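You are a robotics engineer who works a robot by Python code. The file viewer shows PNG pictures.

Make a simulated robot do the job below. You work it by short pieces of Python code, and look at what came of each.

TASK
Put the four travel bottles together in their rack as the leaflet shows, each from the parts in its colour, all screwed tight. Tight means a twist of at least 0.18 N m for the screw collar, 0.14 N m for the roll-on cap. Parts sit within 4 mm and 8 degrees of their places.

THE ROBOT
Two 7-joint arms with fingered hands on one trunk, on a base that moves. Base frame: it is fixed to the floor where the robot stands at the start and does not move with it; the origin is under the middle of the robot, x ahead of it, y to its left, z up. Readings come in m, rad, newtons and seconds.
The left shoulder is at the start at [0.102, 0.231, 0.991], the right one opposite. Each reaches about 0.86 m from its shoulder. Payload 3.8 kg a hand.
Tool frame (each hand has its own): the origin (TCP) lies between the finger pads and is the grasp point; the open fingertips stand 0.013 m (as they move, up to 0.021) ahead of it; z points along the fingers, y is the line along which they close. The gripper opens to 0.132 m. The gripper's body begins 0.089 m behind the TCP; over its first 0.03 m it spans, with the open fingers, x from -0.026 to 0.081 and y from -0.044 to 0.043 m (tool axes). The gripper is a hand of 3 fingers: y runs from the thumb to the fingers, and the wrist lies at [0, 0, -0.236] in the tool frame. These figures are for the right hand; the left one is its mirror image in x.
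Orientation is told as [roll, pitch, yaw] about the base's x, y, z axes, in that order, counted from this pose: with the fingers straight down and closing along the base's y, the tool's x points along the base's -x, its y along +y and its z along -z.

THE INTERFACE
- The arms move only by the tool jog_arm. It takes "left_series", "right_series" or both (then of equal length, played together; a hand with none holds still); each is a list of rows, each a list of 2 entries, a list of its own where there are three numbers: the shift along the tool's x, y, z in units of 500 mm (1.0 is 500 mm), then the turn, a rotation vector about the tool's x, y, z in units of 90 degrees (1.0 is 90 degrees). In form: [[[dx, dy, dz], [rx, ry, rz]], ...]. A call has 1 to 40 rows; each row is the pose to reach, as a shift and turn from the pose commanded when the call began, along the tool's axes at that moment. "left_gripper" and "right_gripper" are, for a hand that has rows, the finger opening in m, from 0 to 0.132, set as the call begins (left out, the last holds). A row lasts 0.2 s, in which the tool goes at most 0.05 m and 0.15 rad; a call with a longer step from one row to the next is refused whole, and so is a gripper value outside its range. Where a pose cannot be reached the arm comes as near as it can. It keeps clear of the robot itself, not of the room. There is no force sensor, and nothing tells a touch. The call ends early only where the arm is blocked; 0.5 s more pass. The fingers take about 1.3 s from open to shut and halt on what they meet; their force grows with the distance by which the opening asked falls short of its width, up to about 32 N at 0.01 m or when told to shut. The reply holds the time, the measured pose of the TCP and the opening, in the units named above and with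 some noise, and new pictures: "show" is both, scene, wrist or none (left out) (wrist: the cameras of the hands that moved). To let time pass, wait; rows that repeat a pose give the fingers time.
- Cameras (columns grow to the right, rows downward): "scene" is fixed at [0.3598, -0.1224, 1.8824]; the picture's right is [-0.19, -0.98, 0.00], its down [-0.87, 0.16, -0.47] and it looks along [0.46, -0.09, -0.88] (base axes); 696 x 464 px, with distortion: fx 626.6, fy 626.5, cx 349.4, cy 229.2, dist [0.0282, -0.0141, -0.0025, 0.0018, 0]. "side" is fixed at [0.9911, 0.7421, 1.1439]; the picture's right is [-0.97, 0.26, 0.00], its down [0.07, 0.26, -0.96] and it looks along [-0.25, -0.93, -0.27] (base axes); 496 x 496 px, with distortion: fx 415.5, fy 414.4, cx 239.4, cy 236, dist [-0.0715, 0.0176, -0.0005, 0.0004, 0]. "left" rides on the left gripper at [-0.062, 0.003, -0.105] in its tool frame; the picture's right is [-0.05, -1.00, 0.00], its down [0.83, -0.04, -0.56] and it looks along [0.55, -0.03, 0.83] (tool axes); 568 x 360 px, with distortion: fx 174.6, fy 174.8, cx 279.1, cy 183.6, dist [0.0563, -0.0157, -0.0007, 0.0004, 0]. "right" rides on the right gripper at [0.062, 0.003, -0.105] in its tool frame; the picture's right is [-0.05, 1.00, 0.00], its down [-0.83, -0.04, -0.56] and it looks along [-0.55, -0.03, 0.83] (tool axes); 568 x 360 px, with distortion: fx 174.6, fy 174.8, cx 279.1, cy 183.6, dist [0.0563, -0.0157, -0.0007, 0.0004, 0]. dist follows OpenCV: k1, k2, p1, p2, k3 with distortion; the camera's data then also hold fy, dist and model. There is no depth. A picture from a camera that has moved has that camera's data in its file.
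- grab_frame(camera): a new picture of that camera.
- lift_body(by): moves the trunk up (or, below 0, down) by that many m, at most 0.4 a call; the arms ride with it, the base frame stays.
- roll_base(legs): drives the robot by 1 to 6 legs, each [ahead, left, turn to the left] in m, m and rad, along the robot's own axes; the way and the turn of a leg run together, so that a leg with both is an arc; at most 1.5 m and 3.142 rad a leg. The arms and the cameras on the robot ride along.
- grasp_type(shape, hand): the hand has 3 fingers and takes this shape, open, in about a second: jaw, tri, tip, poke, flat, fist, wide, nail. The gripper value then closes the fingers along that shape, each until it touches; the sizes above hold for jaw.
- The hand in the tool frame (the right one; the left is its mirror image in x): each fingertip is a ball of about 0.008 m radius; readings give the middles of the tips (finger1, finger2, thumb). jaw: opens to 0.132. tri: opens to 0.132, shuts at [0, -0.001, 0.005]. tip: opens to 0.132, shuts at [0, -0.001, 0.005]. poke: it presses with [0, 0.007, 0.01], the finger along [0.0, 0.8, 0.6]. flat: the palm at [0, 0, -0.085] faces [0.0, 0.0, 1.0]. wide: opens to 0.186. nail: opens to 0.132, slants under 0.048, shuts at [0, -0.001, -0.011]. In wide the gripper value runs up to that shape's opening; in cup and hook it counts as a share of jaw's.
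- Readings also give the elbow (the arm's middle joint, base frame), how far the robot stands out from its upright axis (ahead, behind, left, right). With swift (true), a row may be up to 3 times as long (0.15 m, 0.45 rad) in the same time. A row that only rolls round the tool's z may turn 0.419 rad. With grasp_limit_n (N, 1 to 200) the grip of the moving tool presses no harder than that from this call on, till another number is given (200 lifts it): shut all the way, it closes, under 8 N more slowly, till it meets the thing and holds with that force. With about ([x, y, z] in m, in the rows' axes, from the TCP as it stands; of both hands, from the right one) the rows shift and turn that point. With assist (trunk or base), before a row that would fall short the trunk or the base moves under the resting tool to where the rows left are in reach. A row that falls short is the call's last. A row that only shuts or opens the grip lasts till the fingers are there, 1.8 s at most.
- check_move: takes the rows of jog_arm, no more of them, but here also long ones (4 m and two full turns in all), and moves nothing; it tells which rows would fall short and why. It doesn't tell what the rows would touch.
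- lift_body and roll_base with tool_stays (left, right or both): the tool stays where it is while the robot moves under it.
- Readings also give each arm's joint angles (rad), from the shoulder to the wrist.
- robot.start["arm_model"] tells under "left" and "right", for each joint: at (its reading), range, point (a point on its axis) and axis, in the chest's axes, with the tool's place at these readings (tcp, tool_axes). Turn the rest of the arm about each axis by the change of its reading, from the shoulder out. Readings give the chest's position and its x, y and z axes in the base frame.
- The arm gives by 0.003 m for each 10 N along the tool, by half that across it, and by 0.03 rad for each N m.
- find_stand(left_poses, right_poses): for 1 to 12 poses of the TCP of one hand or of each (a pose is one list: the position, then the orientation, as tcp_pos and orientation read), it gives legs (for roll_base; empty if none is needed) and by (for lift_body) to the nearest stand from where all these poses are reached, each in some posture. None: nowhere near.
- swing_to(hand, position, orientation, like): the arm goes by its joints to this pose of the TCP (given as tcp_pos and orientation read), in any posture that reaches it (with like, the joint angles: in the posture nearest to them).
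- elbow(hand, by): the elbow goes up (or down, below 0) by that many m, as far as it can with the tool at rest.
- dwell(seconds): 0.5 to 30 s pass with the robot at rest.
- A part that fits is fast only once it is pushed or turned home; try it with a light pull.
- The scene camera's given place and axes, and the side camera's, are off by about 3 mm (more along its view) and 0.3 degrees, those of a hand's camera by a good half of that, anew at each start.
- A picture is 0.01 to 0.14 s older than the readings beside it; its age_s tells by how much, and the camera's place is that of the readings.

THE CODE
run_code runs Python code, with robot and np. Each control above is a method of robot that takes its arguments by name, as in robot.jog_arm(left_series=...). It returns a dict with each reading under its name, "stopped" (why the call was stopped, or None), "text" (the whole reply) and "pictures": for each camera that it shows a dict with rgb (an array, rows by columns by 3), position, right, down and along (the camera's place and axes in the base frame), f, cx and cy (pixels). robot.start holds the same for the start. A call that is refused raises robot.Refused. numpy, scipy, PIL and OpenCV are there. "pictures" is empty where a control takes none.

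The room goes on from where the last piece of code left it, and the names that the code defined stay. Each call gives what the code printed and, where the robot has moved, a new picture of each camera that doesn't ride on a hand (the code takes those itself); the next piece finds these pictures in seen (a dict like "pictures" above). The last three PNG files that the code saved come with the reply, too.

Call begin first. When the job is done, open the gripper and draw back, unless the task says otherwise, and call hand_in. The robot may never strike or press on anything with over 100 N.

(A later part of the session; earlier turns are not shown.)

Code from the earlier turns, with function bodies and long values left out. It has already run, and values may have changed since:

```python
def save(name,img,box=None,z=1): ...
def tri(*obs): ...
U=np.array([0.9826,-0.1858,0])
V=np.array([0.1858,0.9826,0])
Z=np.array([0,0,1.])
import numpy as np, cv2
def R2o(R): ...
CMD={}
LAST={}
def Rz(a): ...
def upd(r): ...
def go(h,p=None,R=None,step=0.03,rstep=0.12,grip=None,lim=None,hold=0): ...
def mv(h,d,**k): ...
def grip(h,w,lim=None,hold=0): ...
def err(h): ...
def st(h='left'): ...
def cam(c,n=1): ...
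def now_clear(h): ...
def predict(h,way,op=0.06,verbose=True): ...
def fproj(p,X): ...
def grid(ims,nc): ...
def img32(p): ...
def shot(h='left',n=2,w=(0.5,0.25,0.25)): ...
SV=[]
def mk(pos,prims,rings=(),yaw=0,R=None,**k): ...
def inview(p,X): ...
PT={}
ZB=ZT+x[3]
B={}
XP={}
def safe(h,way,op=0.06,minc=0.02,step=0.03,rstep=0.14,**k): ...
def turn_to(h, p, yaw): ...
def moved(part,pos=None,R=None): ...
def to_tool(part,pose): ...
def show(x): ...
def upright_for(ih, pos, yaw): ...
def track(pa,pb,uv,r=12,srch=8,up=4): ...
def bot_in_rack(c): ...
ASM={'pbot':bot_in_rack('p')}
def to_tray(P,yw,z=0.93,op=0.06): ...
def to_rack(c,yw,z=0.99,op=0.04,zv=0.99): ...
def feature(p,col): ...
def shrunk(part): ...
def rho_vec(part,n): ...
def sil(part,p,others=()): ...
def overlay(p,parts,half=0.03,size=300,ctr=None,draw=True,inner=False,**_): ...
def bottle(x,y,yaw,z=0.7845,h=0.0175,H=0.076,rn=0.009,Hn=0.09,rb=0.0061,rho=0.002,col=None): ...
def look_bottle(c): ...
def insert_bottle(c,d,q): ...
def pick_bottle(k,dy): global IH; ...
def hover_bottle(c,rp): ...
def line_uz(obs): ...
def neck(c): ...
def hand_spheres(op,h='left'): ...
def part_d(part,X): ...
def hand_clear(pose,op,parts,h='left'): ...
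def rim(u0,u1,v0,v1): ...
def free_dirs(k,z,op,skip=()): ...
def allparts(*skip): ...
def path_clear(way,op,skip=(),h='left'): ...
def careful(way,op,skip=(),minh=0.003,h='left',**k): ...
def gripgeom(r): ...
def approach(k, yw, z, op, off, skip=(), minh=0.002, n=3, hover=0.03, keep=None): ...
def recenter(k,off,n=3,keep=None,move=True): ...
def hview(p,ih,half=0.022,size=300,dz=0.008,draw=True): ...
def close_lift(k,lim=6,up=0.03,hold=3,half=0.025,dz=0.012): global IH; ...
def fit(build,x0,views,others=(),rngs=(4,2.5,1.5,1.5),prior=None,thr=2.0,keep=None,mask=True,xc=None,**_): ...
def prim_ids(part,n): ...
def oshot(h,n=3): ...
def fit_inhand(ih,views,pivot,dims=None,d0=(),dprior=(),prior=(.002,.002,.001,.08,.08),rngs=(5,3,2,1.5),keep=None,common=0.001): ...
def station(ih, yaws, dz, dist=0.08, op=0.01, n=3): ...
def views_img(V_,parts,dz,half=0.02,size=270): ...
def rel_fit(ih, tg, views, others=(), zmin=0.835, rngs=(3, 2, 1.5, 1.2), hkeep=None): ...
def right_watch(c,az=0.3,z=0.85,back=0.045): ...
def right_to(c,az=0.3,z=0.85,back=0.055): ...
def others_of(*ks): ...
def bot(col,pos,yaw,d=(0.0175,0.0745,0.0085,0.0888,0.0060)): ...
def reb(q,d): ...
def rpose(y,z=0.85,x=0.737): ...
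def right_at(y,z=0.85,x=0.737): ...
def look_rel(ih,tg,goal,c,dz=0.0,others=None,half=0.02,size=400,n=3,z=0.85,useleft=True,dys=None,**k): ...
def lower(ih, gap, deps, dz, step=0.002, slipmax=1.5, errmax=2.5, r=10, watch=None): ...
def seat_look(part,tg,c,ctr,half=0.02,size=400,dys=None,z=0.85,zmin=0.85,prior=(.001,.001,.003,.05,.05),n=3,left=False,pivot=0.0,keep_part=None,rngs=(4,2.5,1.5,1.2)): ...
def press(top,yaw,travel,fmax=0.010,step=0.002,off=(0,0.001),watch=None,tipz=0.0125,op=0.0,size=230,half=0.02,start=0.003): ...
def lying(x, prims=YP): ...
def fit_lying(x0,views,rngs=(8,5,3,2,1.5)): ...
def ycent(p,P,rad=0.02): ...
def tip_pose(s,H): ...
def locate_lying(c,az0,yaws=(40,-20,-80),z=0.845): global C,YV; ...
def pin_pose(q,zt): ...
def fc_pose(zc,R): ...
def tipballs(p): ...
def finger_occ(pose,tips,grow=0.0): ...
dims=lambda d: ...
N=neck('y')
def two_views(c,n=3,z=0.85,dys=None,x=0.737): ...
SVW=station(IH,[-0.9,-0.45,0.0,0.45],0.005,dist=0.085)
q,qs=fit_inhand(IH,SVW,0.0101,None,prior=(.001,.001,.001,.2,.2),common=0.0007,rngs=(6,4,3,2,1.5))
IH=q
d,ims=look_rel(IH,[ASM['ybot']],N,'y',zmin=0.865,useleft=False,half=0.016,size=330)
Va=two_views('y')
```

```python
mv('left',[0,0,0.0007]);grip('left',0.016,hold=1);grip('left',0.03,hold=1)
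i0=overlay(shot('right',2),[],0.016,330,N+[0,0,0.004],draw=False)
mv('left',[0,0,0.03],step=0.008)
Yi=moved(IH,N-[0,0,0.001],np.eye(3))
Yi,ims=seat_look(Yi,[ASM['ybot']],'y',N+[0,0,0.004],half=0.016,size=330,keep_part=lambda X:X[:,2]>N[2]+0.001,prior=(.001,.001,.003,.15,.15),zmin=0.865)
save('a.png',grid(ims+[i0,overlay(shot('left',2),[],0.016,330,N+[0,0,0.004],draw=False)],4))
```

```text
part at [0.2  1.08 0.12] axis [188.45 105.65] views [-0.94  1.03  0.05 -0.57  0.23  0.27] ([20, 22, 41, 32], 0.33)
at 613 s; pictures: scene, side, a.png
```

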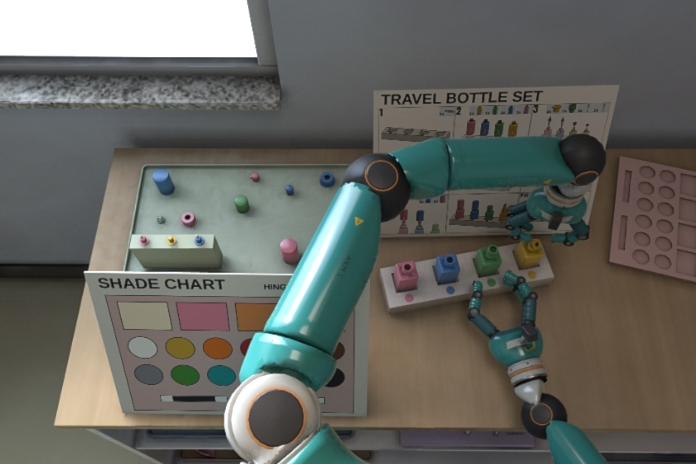

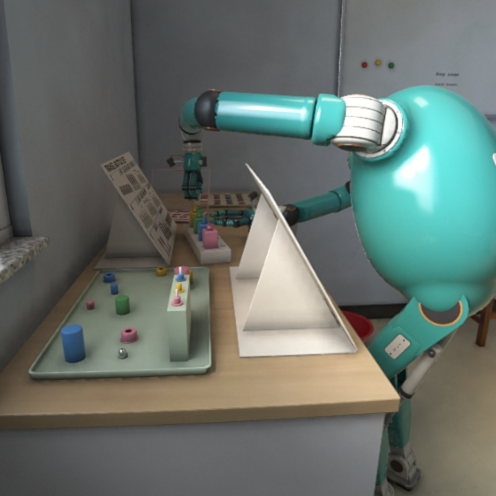

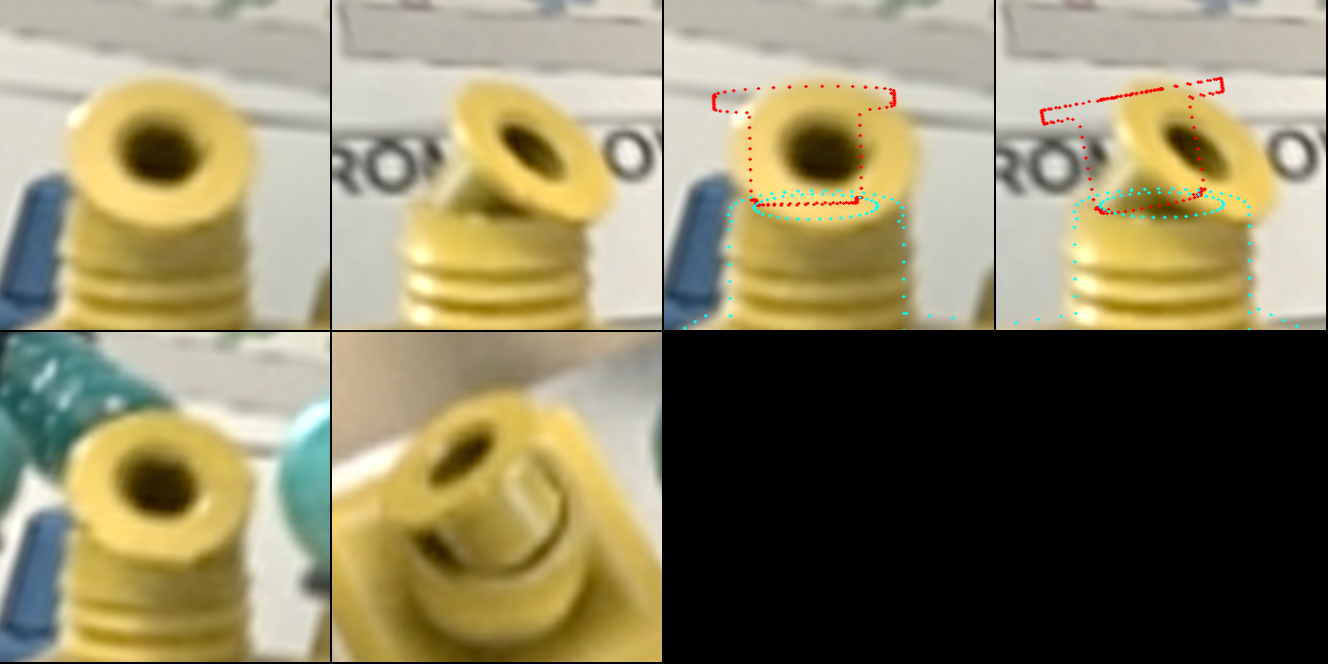

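```python
mv('left',[0,0,0.04],step=0.02);upd(robot.grasp_type(shape='jaw',hand='left'));print(LAST['r']['left_opening'])
YV=[]
for a,dx,dy in ((-0.45,0,0),(-1.3,0,0),(-2.3,-0.01,0.0),(-2.9,-0.01,0.0)):
    careful(turn_to('left',N+[dx,dy,0.05],a),0.132);YV.append(shot(n=3))
RV=two_views('y')
YPR=[('cyl',0.0087,0.0094,0.0107),('cyl',0.0055,0,0.0094)]
def tilted(x):
    q=lying(x,YPR);q['rings']=[(0.003,0.0107)];return q
def fit_tilted(x0,views):
    VV=[];n=len(views);Bt=ASM['ybot']
    for p in views:
        a=dict(p);a['occ']=p.get('occ',[])+[Bt];a['held']=1;b=dict(p);b['occ']=p.get('occ',[])+[tilted(x0)];VV+=[a,b]
    def b(x):
        q=tilted(x[:5]);L=[]
        for i in range(n): L+=[moved(q,q['pos']+x[5+3*i:8+3*i]),moved(Bt,Bt['pos']+x[5+3*i:8+3*i])]
        return L
    x=fit(b,np.r_[x0,np.zeros(3*n)],VV,prior=[.003,.003,.003,.3,.2]+[.0005]*3*n,rngs=(4,3,2,1.5),keep=lambda X,pt,p:X[:,2]>0.85)
    print(show(x[:3]-N),np.degrees(x[3:5]),fit.info);return x[:5],b(x)[::2]
def hole_px(p,c,rad=0.005):
    im=img32(p).sum(2);uv=fproj(p,c)[0];yy,xx=np.mgrid[:im.shape[0],:im.shape[1]];rr=rad/((c-p['position'])@p['along'])*175
    m=((xx-uv[0])**2+(yy-uv[1])**2<rr**2);w=np.clip(np.percentile(im[m],60)*0.6-im,0,None)*m;return np.array([(xx*w).sum(),(yy*w).sum()])/w.sum()
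c=N+[-0.0046,-0.0017,0.0068]
for it in range(2): c,res=tri(*[(p,hole_px(p,c)) for p in YV+RV]);print(show(c-N),show(res))
a0=np.array([np.cos(3.5)*0.707,np.sin(3.5)*0.707,0.707])
xt,ps=fit_tilted(np.r_[c-a0*0.0105,3.5,0.785],YV+RV)
save('a.png',grid([overlay(p,[q],0.016,230,N+[0,0,0.004],draw=dr,inner=True) for dr in (0,1) for p,q in zip(YV+RV,ps)],6))
```

```text
0.1305
[-4.19 -1.09  6.22] [0.81 0.59 0.61 0.9  0.32 0.66]
[-4.2  -1.09  6.22] [0.81 0.59 0.61 0.88 0.32 0.66]
[ 2.01  0.89 -1.26] [205.9534  49.2612] ([78, 11, 77, 17, 90, 18, 73, 22, 96, 28, 91, 32], 0.17)
at 622 s; pictures: scene, side, a.png
```

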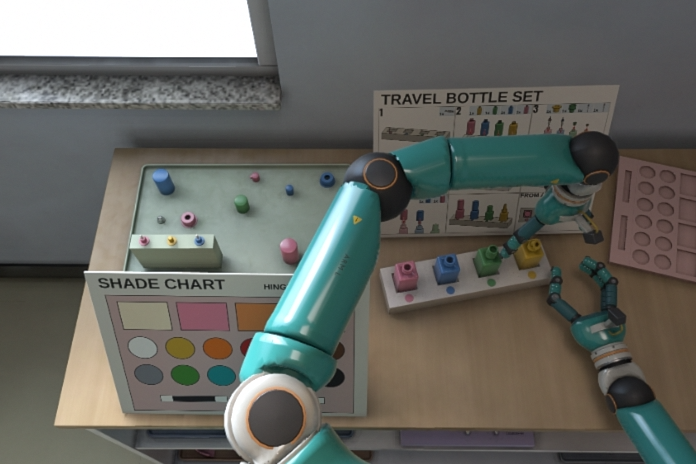

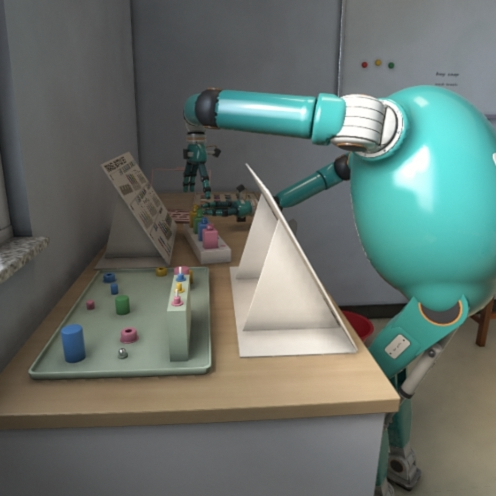

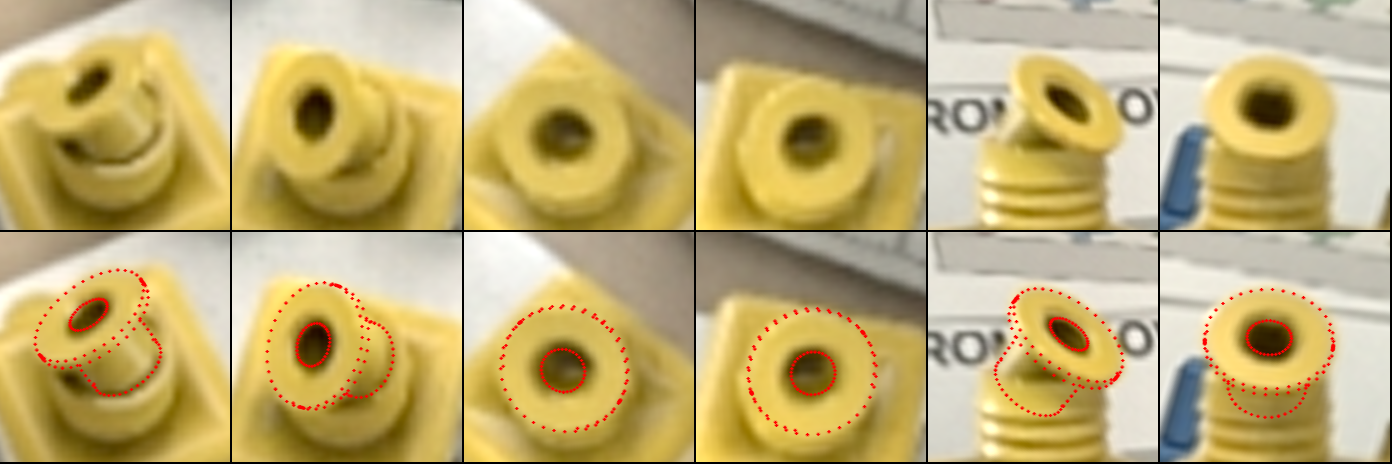

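```python
right_at(N[1]+0.095,0.85,0.72)
qT=tilted(xt);aT=qT['R'][:,2];FC=qT['pos']+aT*0.01005;far=-np.array([np.cos(xt[3]),np.sin(xt[3]),0]);pl_=np.cross(Z,far)
dt_=np.array([0.012,0.0308,0.0012]);dt_/=np.linalg.norm(dt_);up_t=np.array([0,0,-1.]);up_t-=dt_*(up_t@dt_);up_t/=np.linalg.norm(up_t)
Mt=np.c_[dt_,up_t,np.cross(dt_,up_t)]
def pinR(theta):
    a=Z*np.cos(theta)-far*np.sin(theta);return np.c_[pl_,a,np.cross(pl_,a)]@Mt.T
th0=np.pi/2-xt[4];PIN=np.array([0.006,-0.0003,0.0046])
def pinP(fc,theta): R=pinR(theta);return fc-R@PIN,R
print(R2o(pinR(0)),np.degrees(th0))
careful(turn_to('left',N+[0,0,0.06],0.08),0.132);grip('left',0.03,hold=3)
way=[pinP(FC+aT*0.05,th0),pinP(FC+aT*0.012,th0)];predict('left',way,0.03)
print(careful(way,0.03,step=0.012,rstep=0.1));print(careful([pinP(FC,th0)],0.03,step=0.004))
def look_pin():
    p=shot(n=3);p['occ']=finger_occ(p['pose'],LAST['r']['left_fingertips'])
    e1=np.cross(pl_,aT)
    x=fit(lambda x:moved(qT,qT['pos']+x[0]*pl_+x[1]*e1),[0,0],[p],[ASM['ybot']],prior=[.002,.002]);q=moved(qT,qT['pos']+x[0]*pl_+x[1]*e1);ih=to_tool(q,p['pose'])
    print(show(x),fit.info,show(ih['pos']+ih['R'][:,2]*0.01005),LAST['r']['left_fingertips'])
    r=shot('right',3);return ih,[overlay(p,[q]+tipballs(p),0.025,450,FC),overlay(r,[qT]+tipballs(p),0.025,450,FC)]
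ih,ims=look_pin();save('a.png',grid(ims,2));st();print(now_clear('left'))
```

```text
[0.0338 0.0132 0.0817] 40.738751169809724
[ 0.7573 -0.5548  0.929 ] (0.085, 'chart', 'upper') ikerr 0.0000 [ 2.07  0.41 -1.8   0.91 -1.64  1.79  0.35] [ 0.666 -0.342  1.178]
[ 0.7796 -0.5439  0.9002] (0.087, 'leaf', 'tip') ikerr 0.0000 [ 2.02  0.45 -1.82  0.94 -1.67  1.74  0.36] [ 0.682 -0.335  1.165]
(0.0154, 'ybot')
(0.0087, 'ybot')
[ 0.34 -0.78] ([78], 0.12) [ 6.56 -0.61  4.65] [[-0.0116, 0.0231, 0.0046], [0.0122, 0.0228, 0.0046], [0.0, -0.0237, 0.0042]]
left cmd [ 0.7866 -0.5405  0.8911] ori [ 0.334 -0.641 -0.017] err mm [-0.6 -0.2  0.5] mrad [-1.  2. -3.] open 0.0298 q [2.0, 0.456, -1.834, 0.948, -1.669, 1.71, 0.365] elb [0.6852, -0.3319, 1.1628]
(0.076, 'leaf', 'tip')
at 636 s; pictures: scene, side, a.png
```

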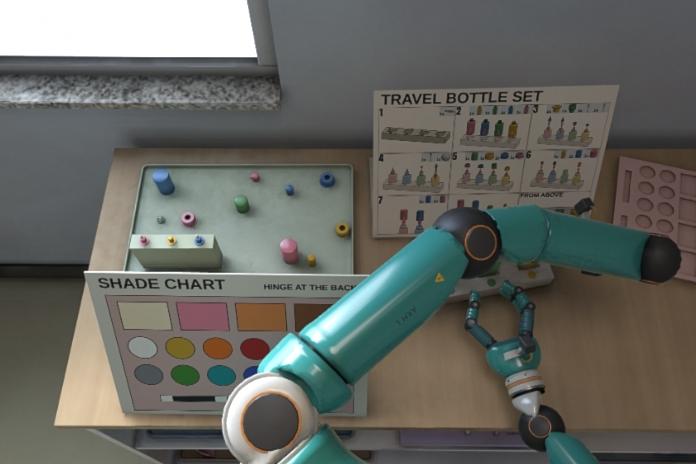

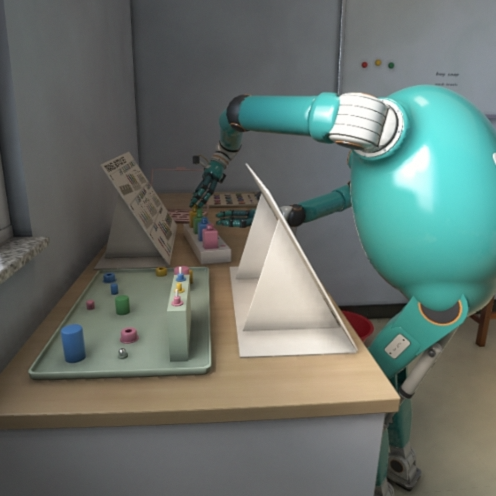

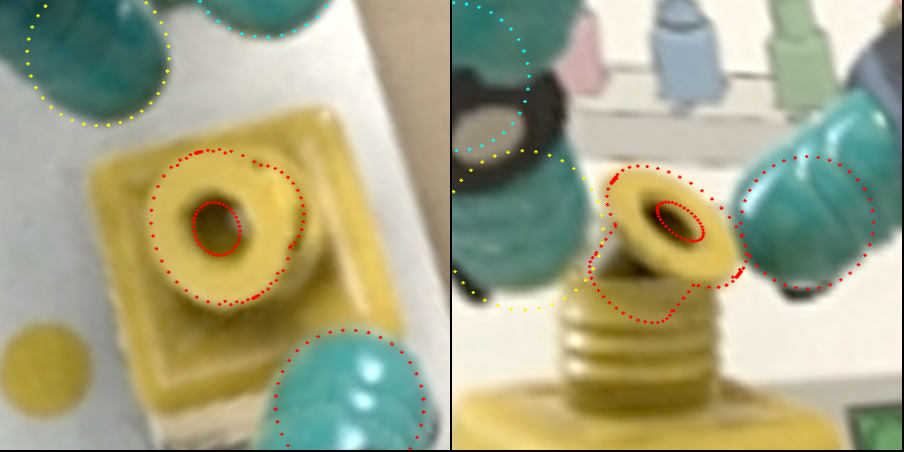

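```python
mv('left',CMD['left'][1]@[0.0005,-0.0003,0.0003]);ims=[]
for op in (0.021,0.0175,0.0142,0.011):
    print(op,grip('left',op,lim=3,hold=1),LAST['r']['left_fingertips'],err('left')[0].round(1))
    ims.append(overlay(shot(n=2),[],0.022,300,FC,draw=False));ims.append(overlay(shot('right',2),[],0.022,300,FC,draw=False))
save('a.png',grid(ims[::2]+ims[1::2],4))
```

```text
0.021 0.0222 [[-0.0122, 0.0192, 0.0047], [0.0112, 0.0191, 0.0048], [0.0007, -0.0189, 0.0036]] [-0.  -0.7 -1.6]
0.0175 0.019 [[-0.0117, 0.0175, 0.0049], [0.0119, 0.0165, 0.005], [-0.0004, -0.015, 0.0031]] [-0.  -0.7 -1.6]
0.0142 0.0163 [[-0.012, 0.0147, 0.0049], [0.013, 0.0149, 0.0055], [-0.0004, -0.015, 0.0031]] [-0.  -0.7 -1.6]
0.011 0.0164 [[-0.0121, 0.0143, 0.0037], [0.013, 0.0149, 0.0055], [0.0005, -0.0144, 0.0023]] [ 0.1 -0.7 -1.6]
at 640 s; pictures: scene, side, a.png
```

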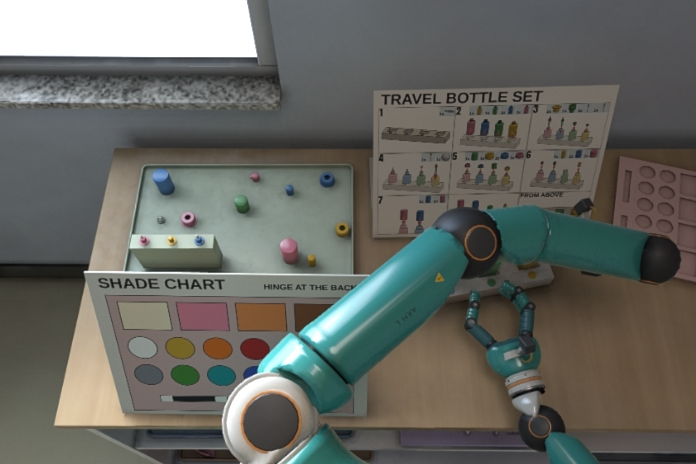

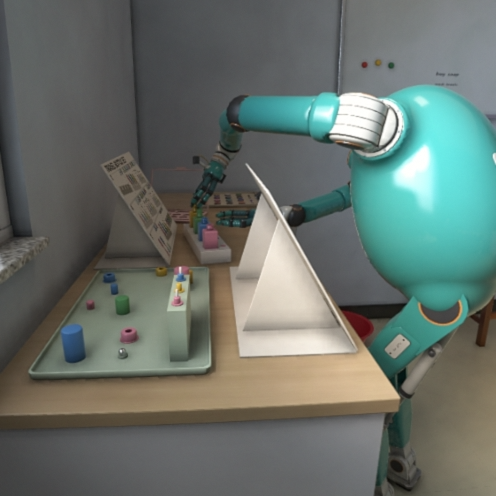

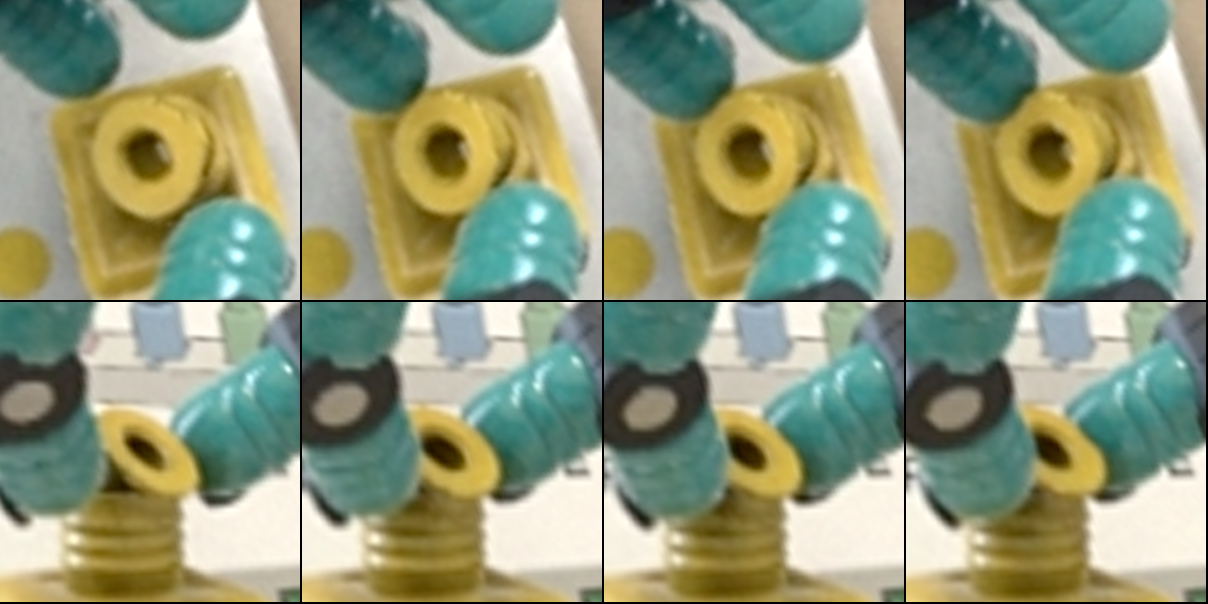

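```python
trim=CMD['left'][0]+CMD['left'][1]@PIN-FC;print(show(trim),show((qT['pos']-N)@np.c_[far,pl_,Z]))
ims=[];ref=shot(n=2);uvf=fproj(ref,FC)[0]
for th,fx,fz in ((35,1.7,-1.2),(30,1.1,-1.1),(25,0.7,-1.0),(20,0.35,-1.0),(15,0.15,-1.2),(10,0,-1.5),(5,0,-2.0),(0,0,-2.5)):
    t=np.radians(th);fc=N+far*fx*1e-3+Z*fz*1e-3+(Z*np.cos(t)-far*np.sin(t))*0.01005+trim*0.7
    go('left',*pinP(fc,t),rstep=0.03,step=0.001);e=err('left')[0];p=shot(n=1);tr=track(ref,p,uvf,r=7,up=8,srch=4)
    print(th,e.round(1),tr,LAST['r']['left_fingertips'])
    ims.append(overlay(shot('right',2),[],0.02,300,N+[0,0,0.005],draw=False))
    if e[2]>2.2 or np.linalg.norm(tr[0])>2.5: print('halt');break
save('a.png',grid(ims,4));save('b.png',overlay(shot(n=2),[],0.02,300,N+[0,0,0.005],draw=False));print(now_clear('left'))
```

```text
[-0.18 -0.18 -0.6 ] [ 2.2  -0.08 -1.26]
35 [-0.3 -1.3  0.9] (array([0.  , 0.25]), 0.99) [[-0.0121, 0.0143, 0.0037], [0.013, 0.0149, 0.0055], [0.0005, -0.0144, 0.0023]]
30 [-0.3 -0.3  0.8] (array([-0.12,  0.38]), 0.98) [[-0.0121, 0.0143, 0.0037], [0.013, 0.0149, 0.0055], [0.0005, -0.0144, 0.0023]]
25 [ 0.2 -0.   0.3] (array([0.12, 0.25]), 0.98) [[-0.0121, 0.0143, 0.0037], [0.013, 0.0149, 0.0055], [0.0005, -0.0144, 0.0023]]
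20 [ 0.8  0.  -0.8] (array([0.25, 0.12]), 0.98) [[-0.0121, 0.0143, 0.0037], [0.013, 0.0149, 0.0055], [0.0005, -0.0144, 0.0023]]
15 [-0.2 -0.4 -0.2] (array([0.25, 0.  ]), 0.97) [[-0.0121, 0.0143, 0.0037], [0.013, 0.0149, 0.0055], [0.0005, -0.0144, 0.0023]]
10 [-0.8 -1.2 -0.6] (array([0.25, 0.  ]), 0.95) [[-0.0121, 0.0143, 0.0037], [0.013, 0.0149, 0.0055], [0.0005, -0.0144, 0.0023]]
5 [ 1.5 -0.7  0.3] (array([0.38, 0.5 ]), 0.95) [[-0.0121, 0.0143, 0.0037], [0.013, 0.0149, 0.0055], [0.0005, -0.0144, 0.0023]]
0 [0.2 1.1 0. ] (array([0.38, 0.  ]), 0.96) [[-0.0121, 0.0143, 0.0037], [0.013, 0.0149, 0.0055], [0.0005, -0.0144, 0.0023]]
(0.058, 'chart', 'upper')
at 648 s; pictures: scene, side, a.png, b.png
```

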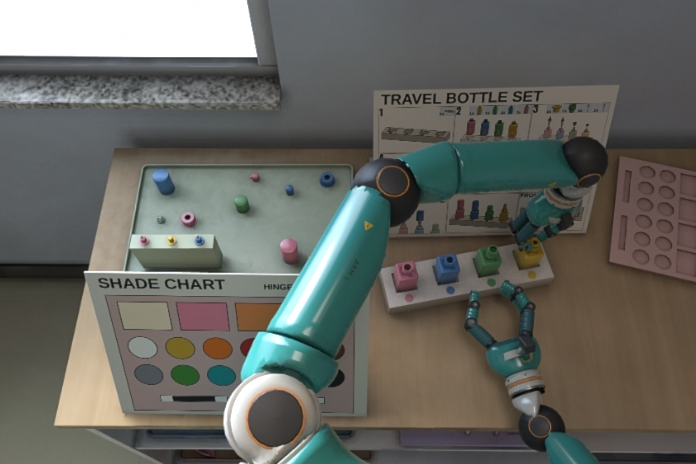

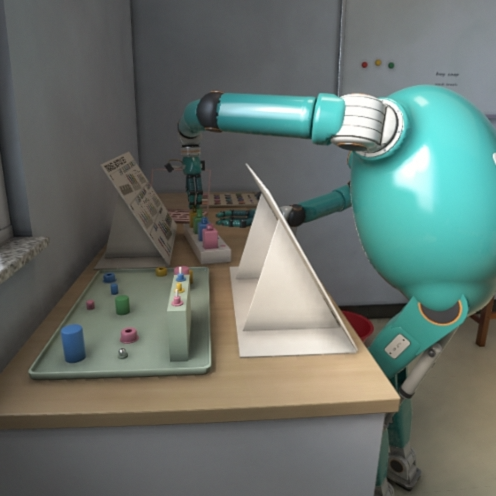

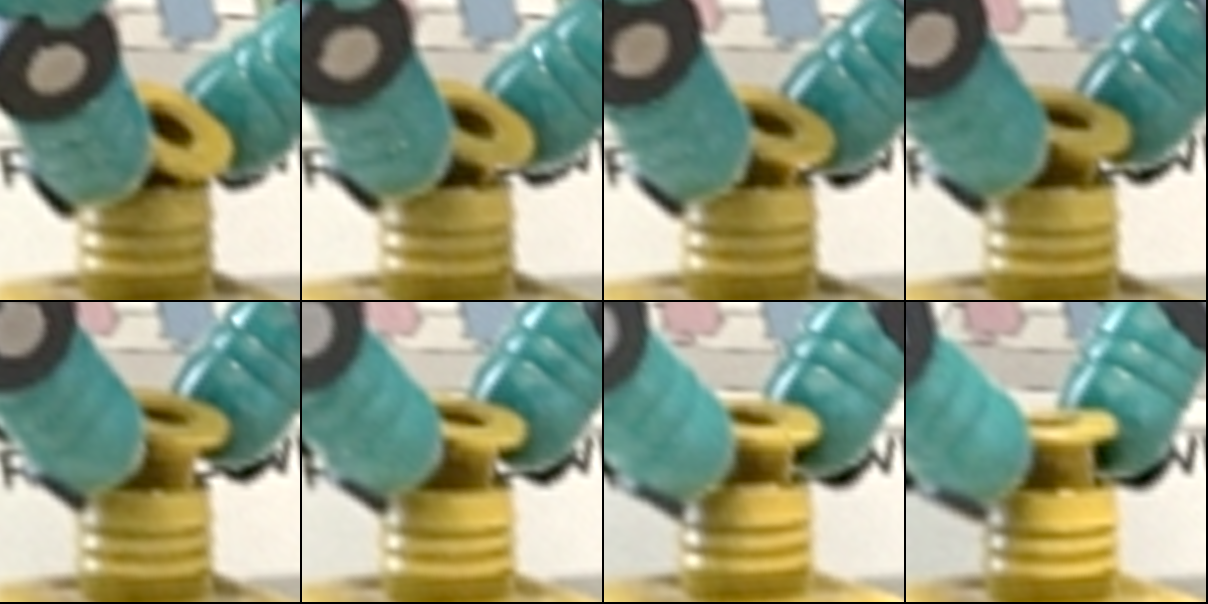

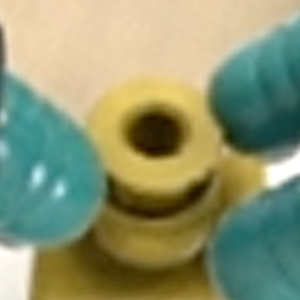

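```python
ims=[]
for i in range(5):
    mv('left',[0,0,-0.001]);e=err('left')[0];p=shot(n=1);tr=track(ref,p,uvf,r=7,up=8,srch=4);print(i,e.round(1),tr,LAST['r']['left_fingertips'])
    ims.append(overlay(shot('right',2),[],0.02,280,N+[0,0,0.005],draw=False))
    if e[2]>1.7 or np.linalg.norm(tr[0])>1.6: break
mv('left',[0,0,max(0,e[2]*0.0006)]);grip('left',0.018,hold=1);grip('left',0.03,hold=1);mv('left',[0,0,0.03],step=0.008)
Yi=mk(N-[0,0,0.005],YPR,[(0.003,0.0107)],col='y')
Yi,i2=seat_look(Yi,[ASM['ybot']],'y',N+[0,0,0.003],half=0.016,size=280,keep_part=lambda X:X[:,2]>N[2]+0.001,prior=(.001,.001,.003,.1,.1),zmin=0.865,pivot=0.01)
save('a.png',grid(ims,5));save('b.png',grid(i2,4))
```

```text
0 [ 0.4 -0.1 -0.8] (array([0.38, 0.  ]), 0.96) [[-0.0121, 0.0143, 0.0037], [0.013, 0.0149, 0.0055], [0.0005, -0.0144, 0.0023]]
1 [-0.9  0.6  0.5] (array([0.38, 0.  ]), 0.96) [[-0.0121, 0.0143, 0.0037], [0.013, 0.0149, 0.0055], [0.0005, -0.0144, 0.0023]]
2 [-0.3  0.8 -0.2] (array([0.38, 0.  ]), 0.96) [[-0.0121, 0.0143, 0.0037], [0.013, 0.0149, 0.0055], [0.0005, -0.0144, 0.0023]]
3 [ 0.  -0.1 -0.7] (array([0.5, 0. ]), 0.95) [[-0.0121, 0.0143, 0.0037], [0.013, 0.0149, 0.0055], [0.0005, -0.0144, 0.0023]]
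4 [ 0. -0.  0.] (array([0.62, 0.  ]), 0.95) [[-0.0121, 0.0143, 0.0037], [0.0121, 0.0138, 0.0053], [0.0005, -0.0144, 0.0023]]
part at [-1.76  0.94 -9.03] axis [152.74 -71.8 ] views [-0.13 -0.03  1.92 -0.34  0.8   1.75] ([69, 25, 51, 23], 0.15)
at 656 s; pictures: scene, side, a.png, b.png
```

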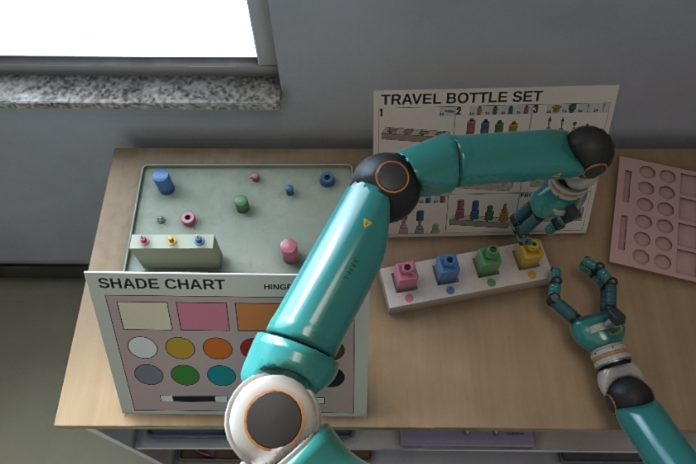

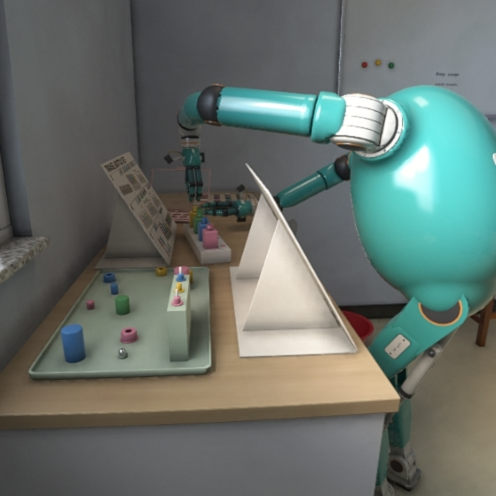

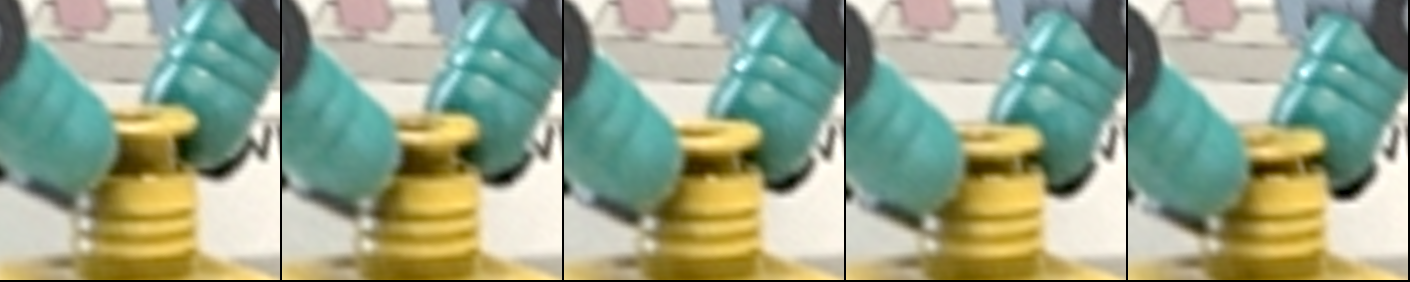

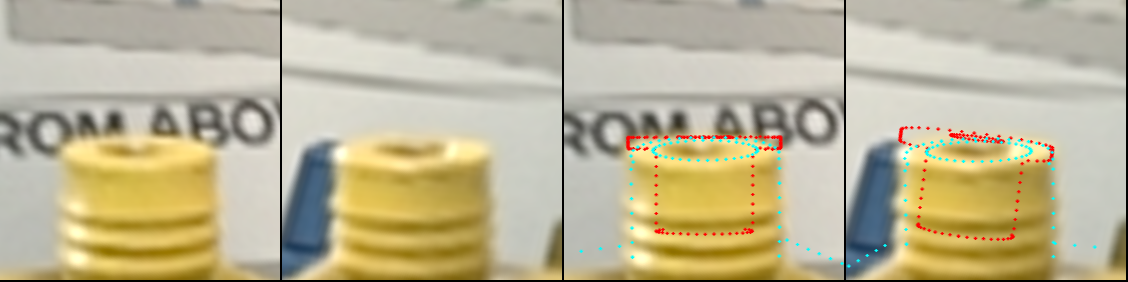

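```python
right_at(N[1]+0.0)
ims=press(N+[0,0,0.0013],0.0,0.002,fmax=0.0045,watch=N+[0,0,0.003],half=0.016)
mv('left',[0,0,0.01],step=0.004);mv('left',[0,0,0.03],step=0.015)
ims.append(overlay(shot('right',3),[],0.016,230,N+[0,0,0.003],draw=False));save('b.png',grid(ims,6))
ASM['yins']=mk(N-[0,0,0.0094],YPR,[(0.003,0.0107)],col='y')
grip('left',0.05,lim=5);right_at(-0.45,0.86,0.70)
to_tray(PT['bpump']['pos'],np.radians(-100),0.93,0.05)
PV=[]
for k,a,du,dv in (('bpump',-100,0,0),('ypip',-100,0,0),('ppump',-100,0,0),('ppump',-10,0.0,-0.01),('ypip',-10,0,0),('bpump',-10,0,0),('bpump',80,0,0),('ypip',80,0,0),('ppump',80,0,0),('ypip',170,0,0)):
    try:
        careful(turn_to('left',np.r_[(PT[k]['pos']+du*U+dv*V)[:2],0.915],np.radians(a)),0.05);PV.append(shot(n=3))
    except RuntimeError as e: print(k,a,e)
B['pump']=lambda c:(lambda x:mk((x[0],x[1],x[7]),[('cyl',x[2],0,0.0015),('cyl',x[3],0.0015,x[4]),('cyl',x[5],x[4],x[6])],nl=5,col=c+c+'w'))
B['pip']=lambda x:mk((x[0],x[1],x[5]),[('cyl',x[2],0,0.0015),('cyl',x[3],0.0015,x[4])],nl=5,col='y')
for k,b,d in (('ppump',B['pump']('p'),[0.009,0.005,0.0105,0.002,0.021,ZB]),('bpump',B['pump']('b'),[0.009,0.005,0.0105,0.002,0.021,ZB]),('ypip',B['pip'],[0.0087,0.0041,0.011,ZB])):
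    P=PT[k]['pos'];vs=[p for p in SV+PV if inview(p,P+[0,0,0.01])]
    x=fit(b,np.r_[P[:2],d],vs,[],rngs=(2.5,1.5,1.5),prior=[.01,.01]+[.001]*len(d));XP[k]=x;PT[k]=b(x);print(k,show(x),fit.info)
save('a.png',grid([overlay(p,[PT[k]],0.018,230,PT[k]['pos']+[0,0,0.008],draw=dr,inner=True) for k,ii in(('ppump',(2,3,8)),('bpump',(0,5,6)),('ypip',(1,4,7))) for i in ii if i<len(PV) for p in [PV[i]] for dr in(0,1)],6))
```

```text
cmd 0.0  give [-1.6 -0.8 -0.2]  sunk 0.2 [[-0.0112, 0.0002, 0.002], [0.0124, 0.0008, 0.002], [0.0007, 0.0021, -0.0004]]
cmd 2.0  give [-0.9  0.6  1. ]  sunk 1.0 [[-0.0112, 0.0002, 0.002], [0.0124, 0.0008, 0.002], [0.0007, 0.0021, -0.0004]]
cmd 4.0  give [-1.1  0.6  2.8]  sunk 1.2 [[-0.0121, -0.0008, 0.0031], [0.0118, -0.0018, 0.0015], [0.0007, 0.0021, -0.0004]]
cmd 6.0  give [-1.1  0.6  4.6]  sunk 1.4 [[-0.0121, -0.0008, 0.0031], [0.0118, -0.0018, 0.0015], [0.0007, 0.0021, -0.0004]]
ppump [930.02 151.7    9.04   5.31  10.01   1.44  23.08 872.17] ([61, 38, 95, 82, 56, 94, 98, 100, 94, 90, 95, 96, 92, 82, 94, 89], 0.14)
bpump [911.71  53.37   9.05   5.29  10.15   1.59  22.63 872.02] ([89, 50, 98, 95, 93, 81, 95, 94, 99, 93, 82, 94, 78, 93, 93, 94, 98], 0.12)
ypip [920.83 102.5    8.96   3.91  12.85 871.82] ([77, 76, 71, 71, 80, 74, 70, 76, 74, 70, 82, 56, 71, 82, 71, 74, 71], 0.14)
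at 688 s; pictures: scene, side, b.png, a.png
```

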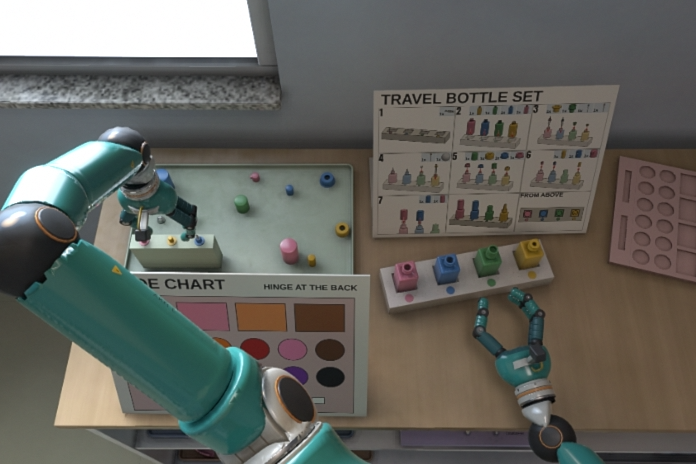

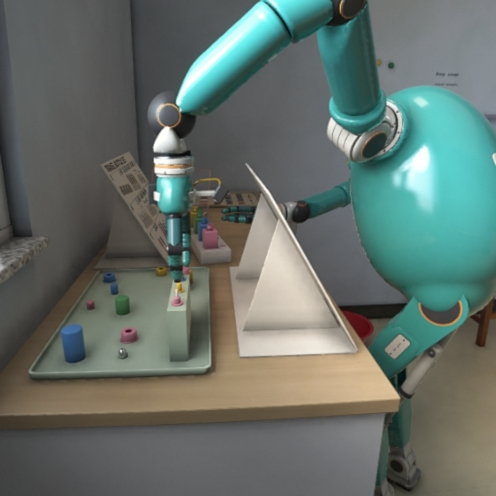

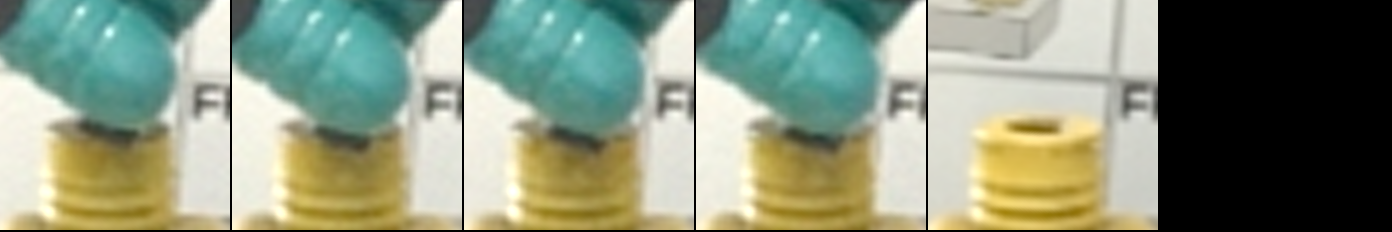

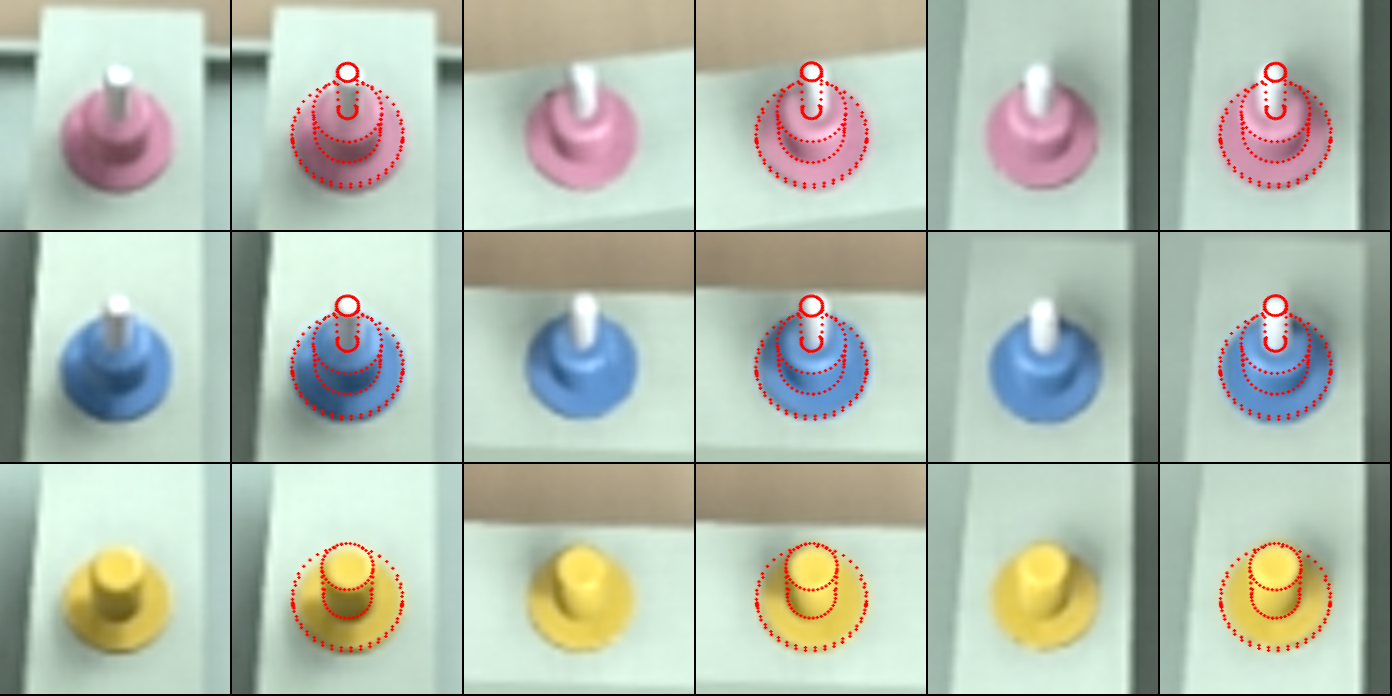

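```python
ZB=0.872
for k in ('ppump','bpump'): PT[k]=mk(np.r_[PT[k]['pos'][:2],ZB],[('cyl',0.009,0,0.0015),('cyl',0.0052,0.0015,0.0101),('cyl',0.0017,0.0101,0.0226)],nl=5,col=k[0]*2+'w')
PT['ypip']=mk(np.r_[PT['ypip']['pos'][:2],ZB],[('cyl',0.009,0,0.0015),('cyl',0.004,0.0015,0.0127)],nl=5,col='y')
def oth(k): return [v for n,v in PT.items() if n!=k and not(n=='blk' and k in('ppump','bpump','ypip'))]
st();OFF2=[0.006,-0.0002]
careful(turn_to('left',np.r_[PT['bpump']['pos'][:2],0.935],np.radians(80)),0.05)
IH,p2,q=approach('bpump',np.radians(80),0.8937,0.016,OFF2)
grip('left',0.005,lim=3,hold=2);IH,p3,q=recenter('bpump',OFF2);print(LAST['r']['left_fingertips'],now_clear('left'))
c=q['pos']+[0,0,0.012]
save('a.png',grid([overlay(p,[q]+tipballs(p),0.025,420,c,inner=True) for p in (p3,)]+[overlay(p3,[],0.025,420,c,draw=False)],2))
```

```text
left cmd [0.9203 0.1021 0.915 ] ori [0.    0.    2.967] err mm [-0.2  0.4 -0.3] mrad [ 2.  1. -0.] open 0.0487 q [0.939, 2.473, -1.564, 1.81, -0.768, 0.86, 1.646] elb [0.6837, 0.1385, 1.3319]
clear (0.0367, 'blk')
hover [-0.8   0.35] ([75], 0.12)
clear (0.0079, 'blk')
in tool [ 5.24 -0.53 22.07] ([80], 0.08) err [ 0.2 -0.1  1.1]
in tool [ 6.26  0.09 22.15] ([19], 0.04) err [-0.4  0.6  1.2]
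[[-0.0125, 0.0105, 0.0041], [0.0115, 0.0114, 0.0049], [-0.0006, -0.0125, 0.0041]] (0.042, 'chart', 'fing')
at 696 s; pictures: scene, side, a.png
```

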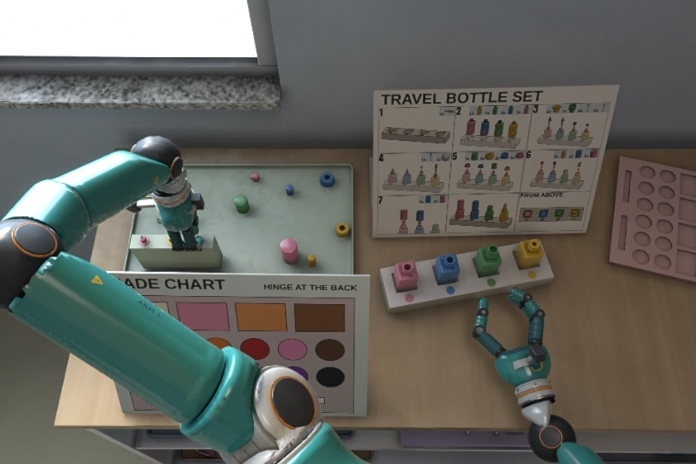

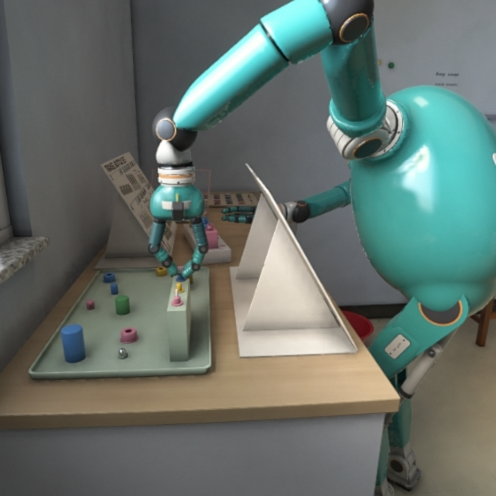

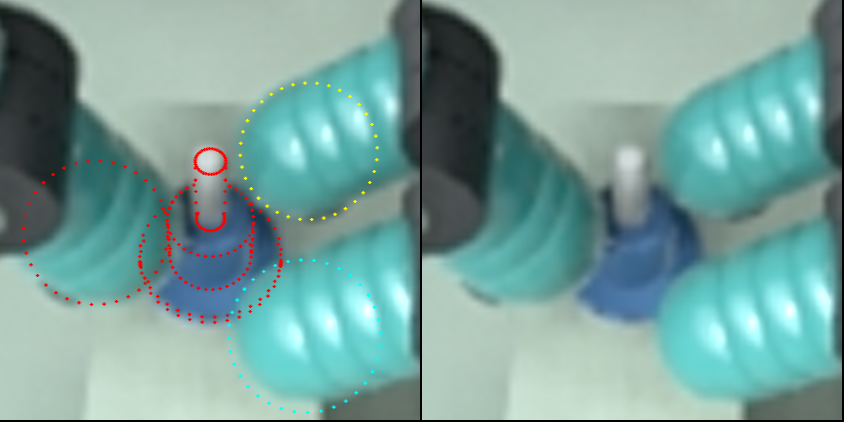

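```python
ims=[]
print(grip('left',0.001,lim=3,hold=1),LAST['r']['left_fingertips']);ims.append(overlay(shot(n=2),[],0.022,280,c,draw=False))
print(grip('left',0.0,lim=3,hold=2),LAST['r']['left_fingertips']);ims.append(overlay(shot(n=2),[],0.022,280,c,draw=False))
upd(robot.dwell(seconds=1.5));print(LAST['r']['left_fingertips']);ref=shot(n=2);ims.append(overlay(ref,[],0.022,280,c,draw=False));uvf=fproj(ref,c)[0]
mv('left',[0,0,0.006],step=0.002);p=shot(n=2);print(track(ref,p,uvf,r=8,up=8,srch=4),LAST['r']['left_fingertips']);ims.append(overlay(p,[],0.022,280,c+[0,0,0.006],draw=False))
upd(robot.dwell(seconds=6));p=shot(n=2);print(track(ref,p,uvf,r=8,up=8,srch=4),LAST['r']['left_fingertips']);ims.append(overlay(p,[],0.022,280,c+[0,0,0.006],draw=False))
save('a.png',grid(ims,5))
```

```text
0.0 [[-0.0112, 0.0033, 0.0052], [0.0121, 0.0061, 0.0064], [-0.0004, -0.0056, 0.0039]]
0.0 [[-0.0112, 0.0033, 0.0052], [0.0119, 0.0074, 0.0054], [-0.0004, -0.0056, 0.0039]]
[[-0.0112, 0.0033, 0.0052], [0.0119, 0.0074, 0.0054], [-0.0004, -0.0056, 0.0039]]
(array([0., 0.]), 0.98) [[-0.0112, 0.0033, 0.0052], [0.0119, 0.0074, 0.0054], [-0.0004, -0.0056, 0.0039]]
(array([-0.5,  0. ]), 0.97) [[-0.0112, 0.0033, 0.0052], [0.0111, 0.0072, 0.0063], [-0.0004, -0.0056, 0.0039]]
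at 706 s; pictures: scene, side, a.png
```

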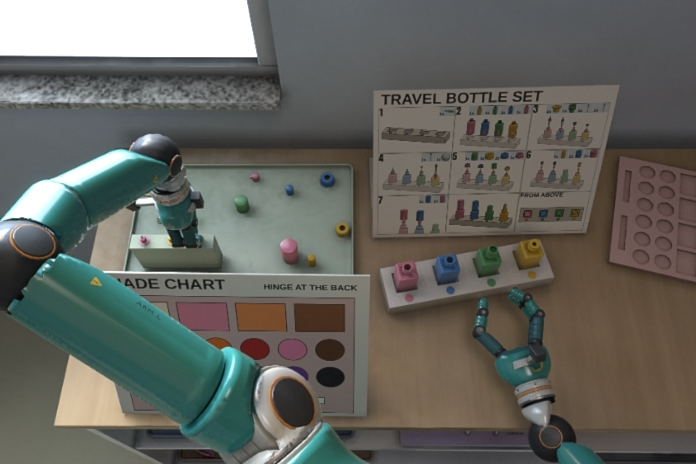

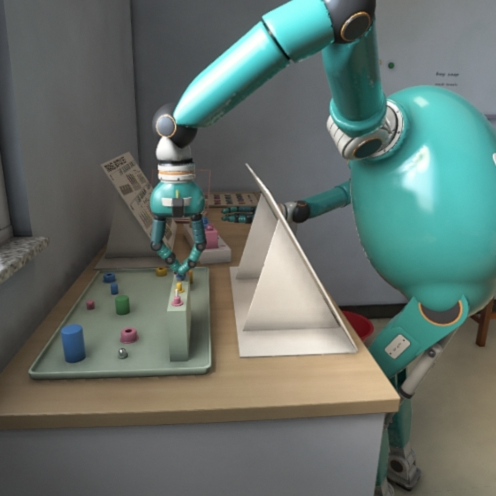

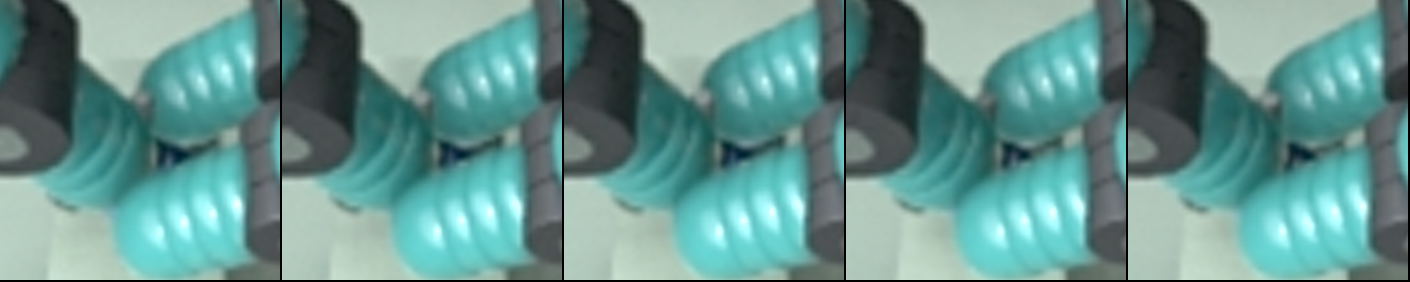

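```python
uvs=fproj(p,q['pos']+[0,0,0.006+0.0226])[0];ref=p
ims=[]
for dz in (0.02,0.025,0.025,0.035):
    mv('left',[0,0,dz],step=0.007);p=shot(n=2);print(track(ref,p,uvs,r=3,up=8,srch=4),LAST['r']['left_fingertips'],LAST['r']['left_joint angles'])
    ims.append(overlay(p,[],0.022,280,CMD['left'][0]-[0,0,0.01],draw=False))
sd=cam('side',4);ims.append(overlay(sd,[],0.07,280,CMD['left'][0]-[0,0,0.05],draw=False))
save('a.png',grid(ims,5));st()
```

```text
(array([0.  , 0.12]), 0.93) [[-0.0112, 0.0033, 0.0052], [0.0111, 0.0072, 0.0063], [-0.0004, -0.0056, 0.0039]] [1.21, 2.471, -1.576, 1.901, -1.03, 0.993, 0.361]
(array([ 0.  , -0.25]), 0.91) [[-0.0112, 0.0033, 0.0052], [0.0111, 0.0072, 0.0063], [-0.0004, -0.0056, 0.0039]] [1.237, 2.505, -1.534, 1.89, -1.021, 1.073, 0.358]
(array([0.12, 0.  ]), 0.93) [[-0.0112, 0.0033, 0.0052], [0.0111, 0.0072, 0.0063], [-0.0004, -0.0056, 0.0039]] [1.234, 2.534, -1.475, 1.871, -0.993, 1.143, 0.342]
(array([0.75, 0.38]), 0.9) [[-0.0112, 0.0033, 0.0052], [0.0126, 0.0067, 0.0051], [-0.0001, -0.0067, 0.0042]] [1.309, 2.564, -1.414, 1.838, -1.004, 1.285, 0.354]
left cmd [0.9123 0.06   1.0047] ori [-0.     0.     1.396] err mm [-0.7  0.5 -0.4] mrad [ 1. -5.  1.] open 0.0 q [1.309, 2.564, -1.414, 1.838, -1.004, 1.285, 0.354] elb [0.6499, 0.1823, 1.3082]
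at 711 s; pictures: scene, side, a.png
```

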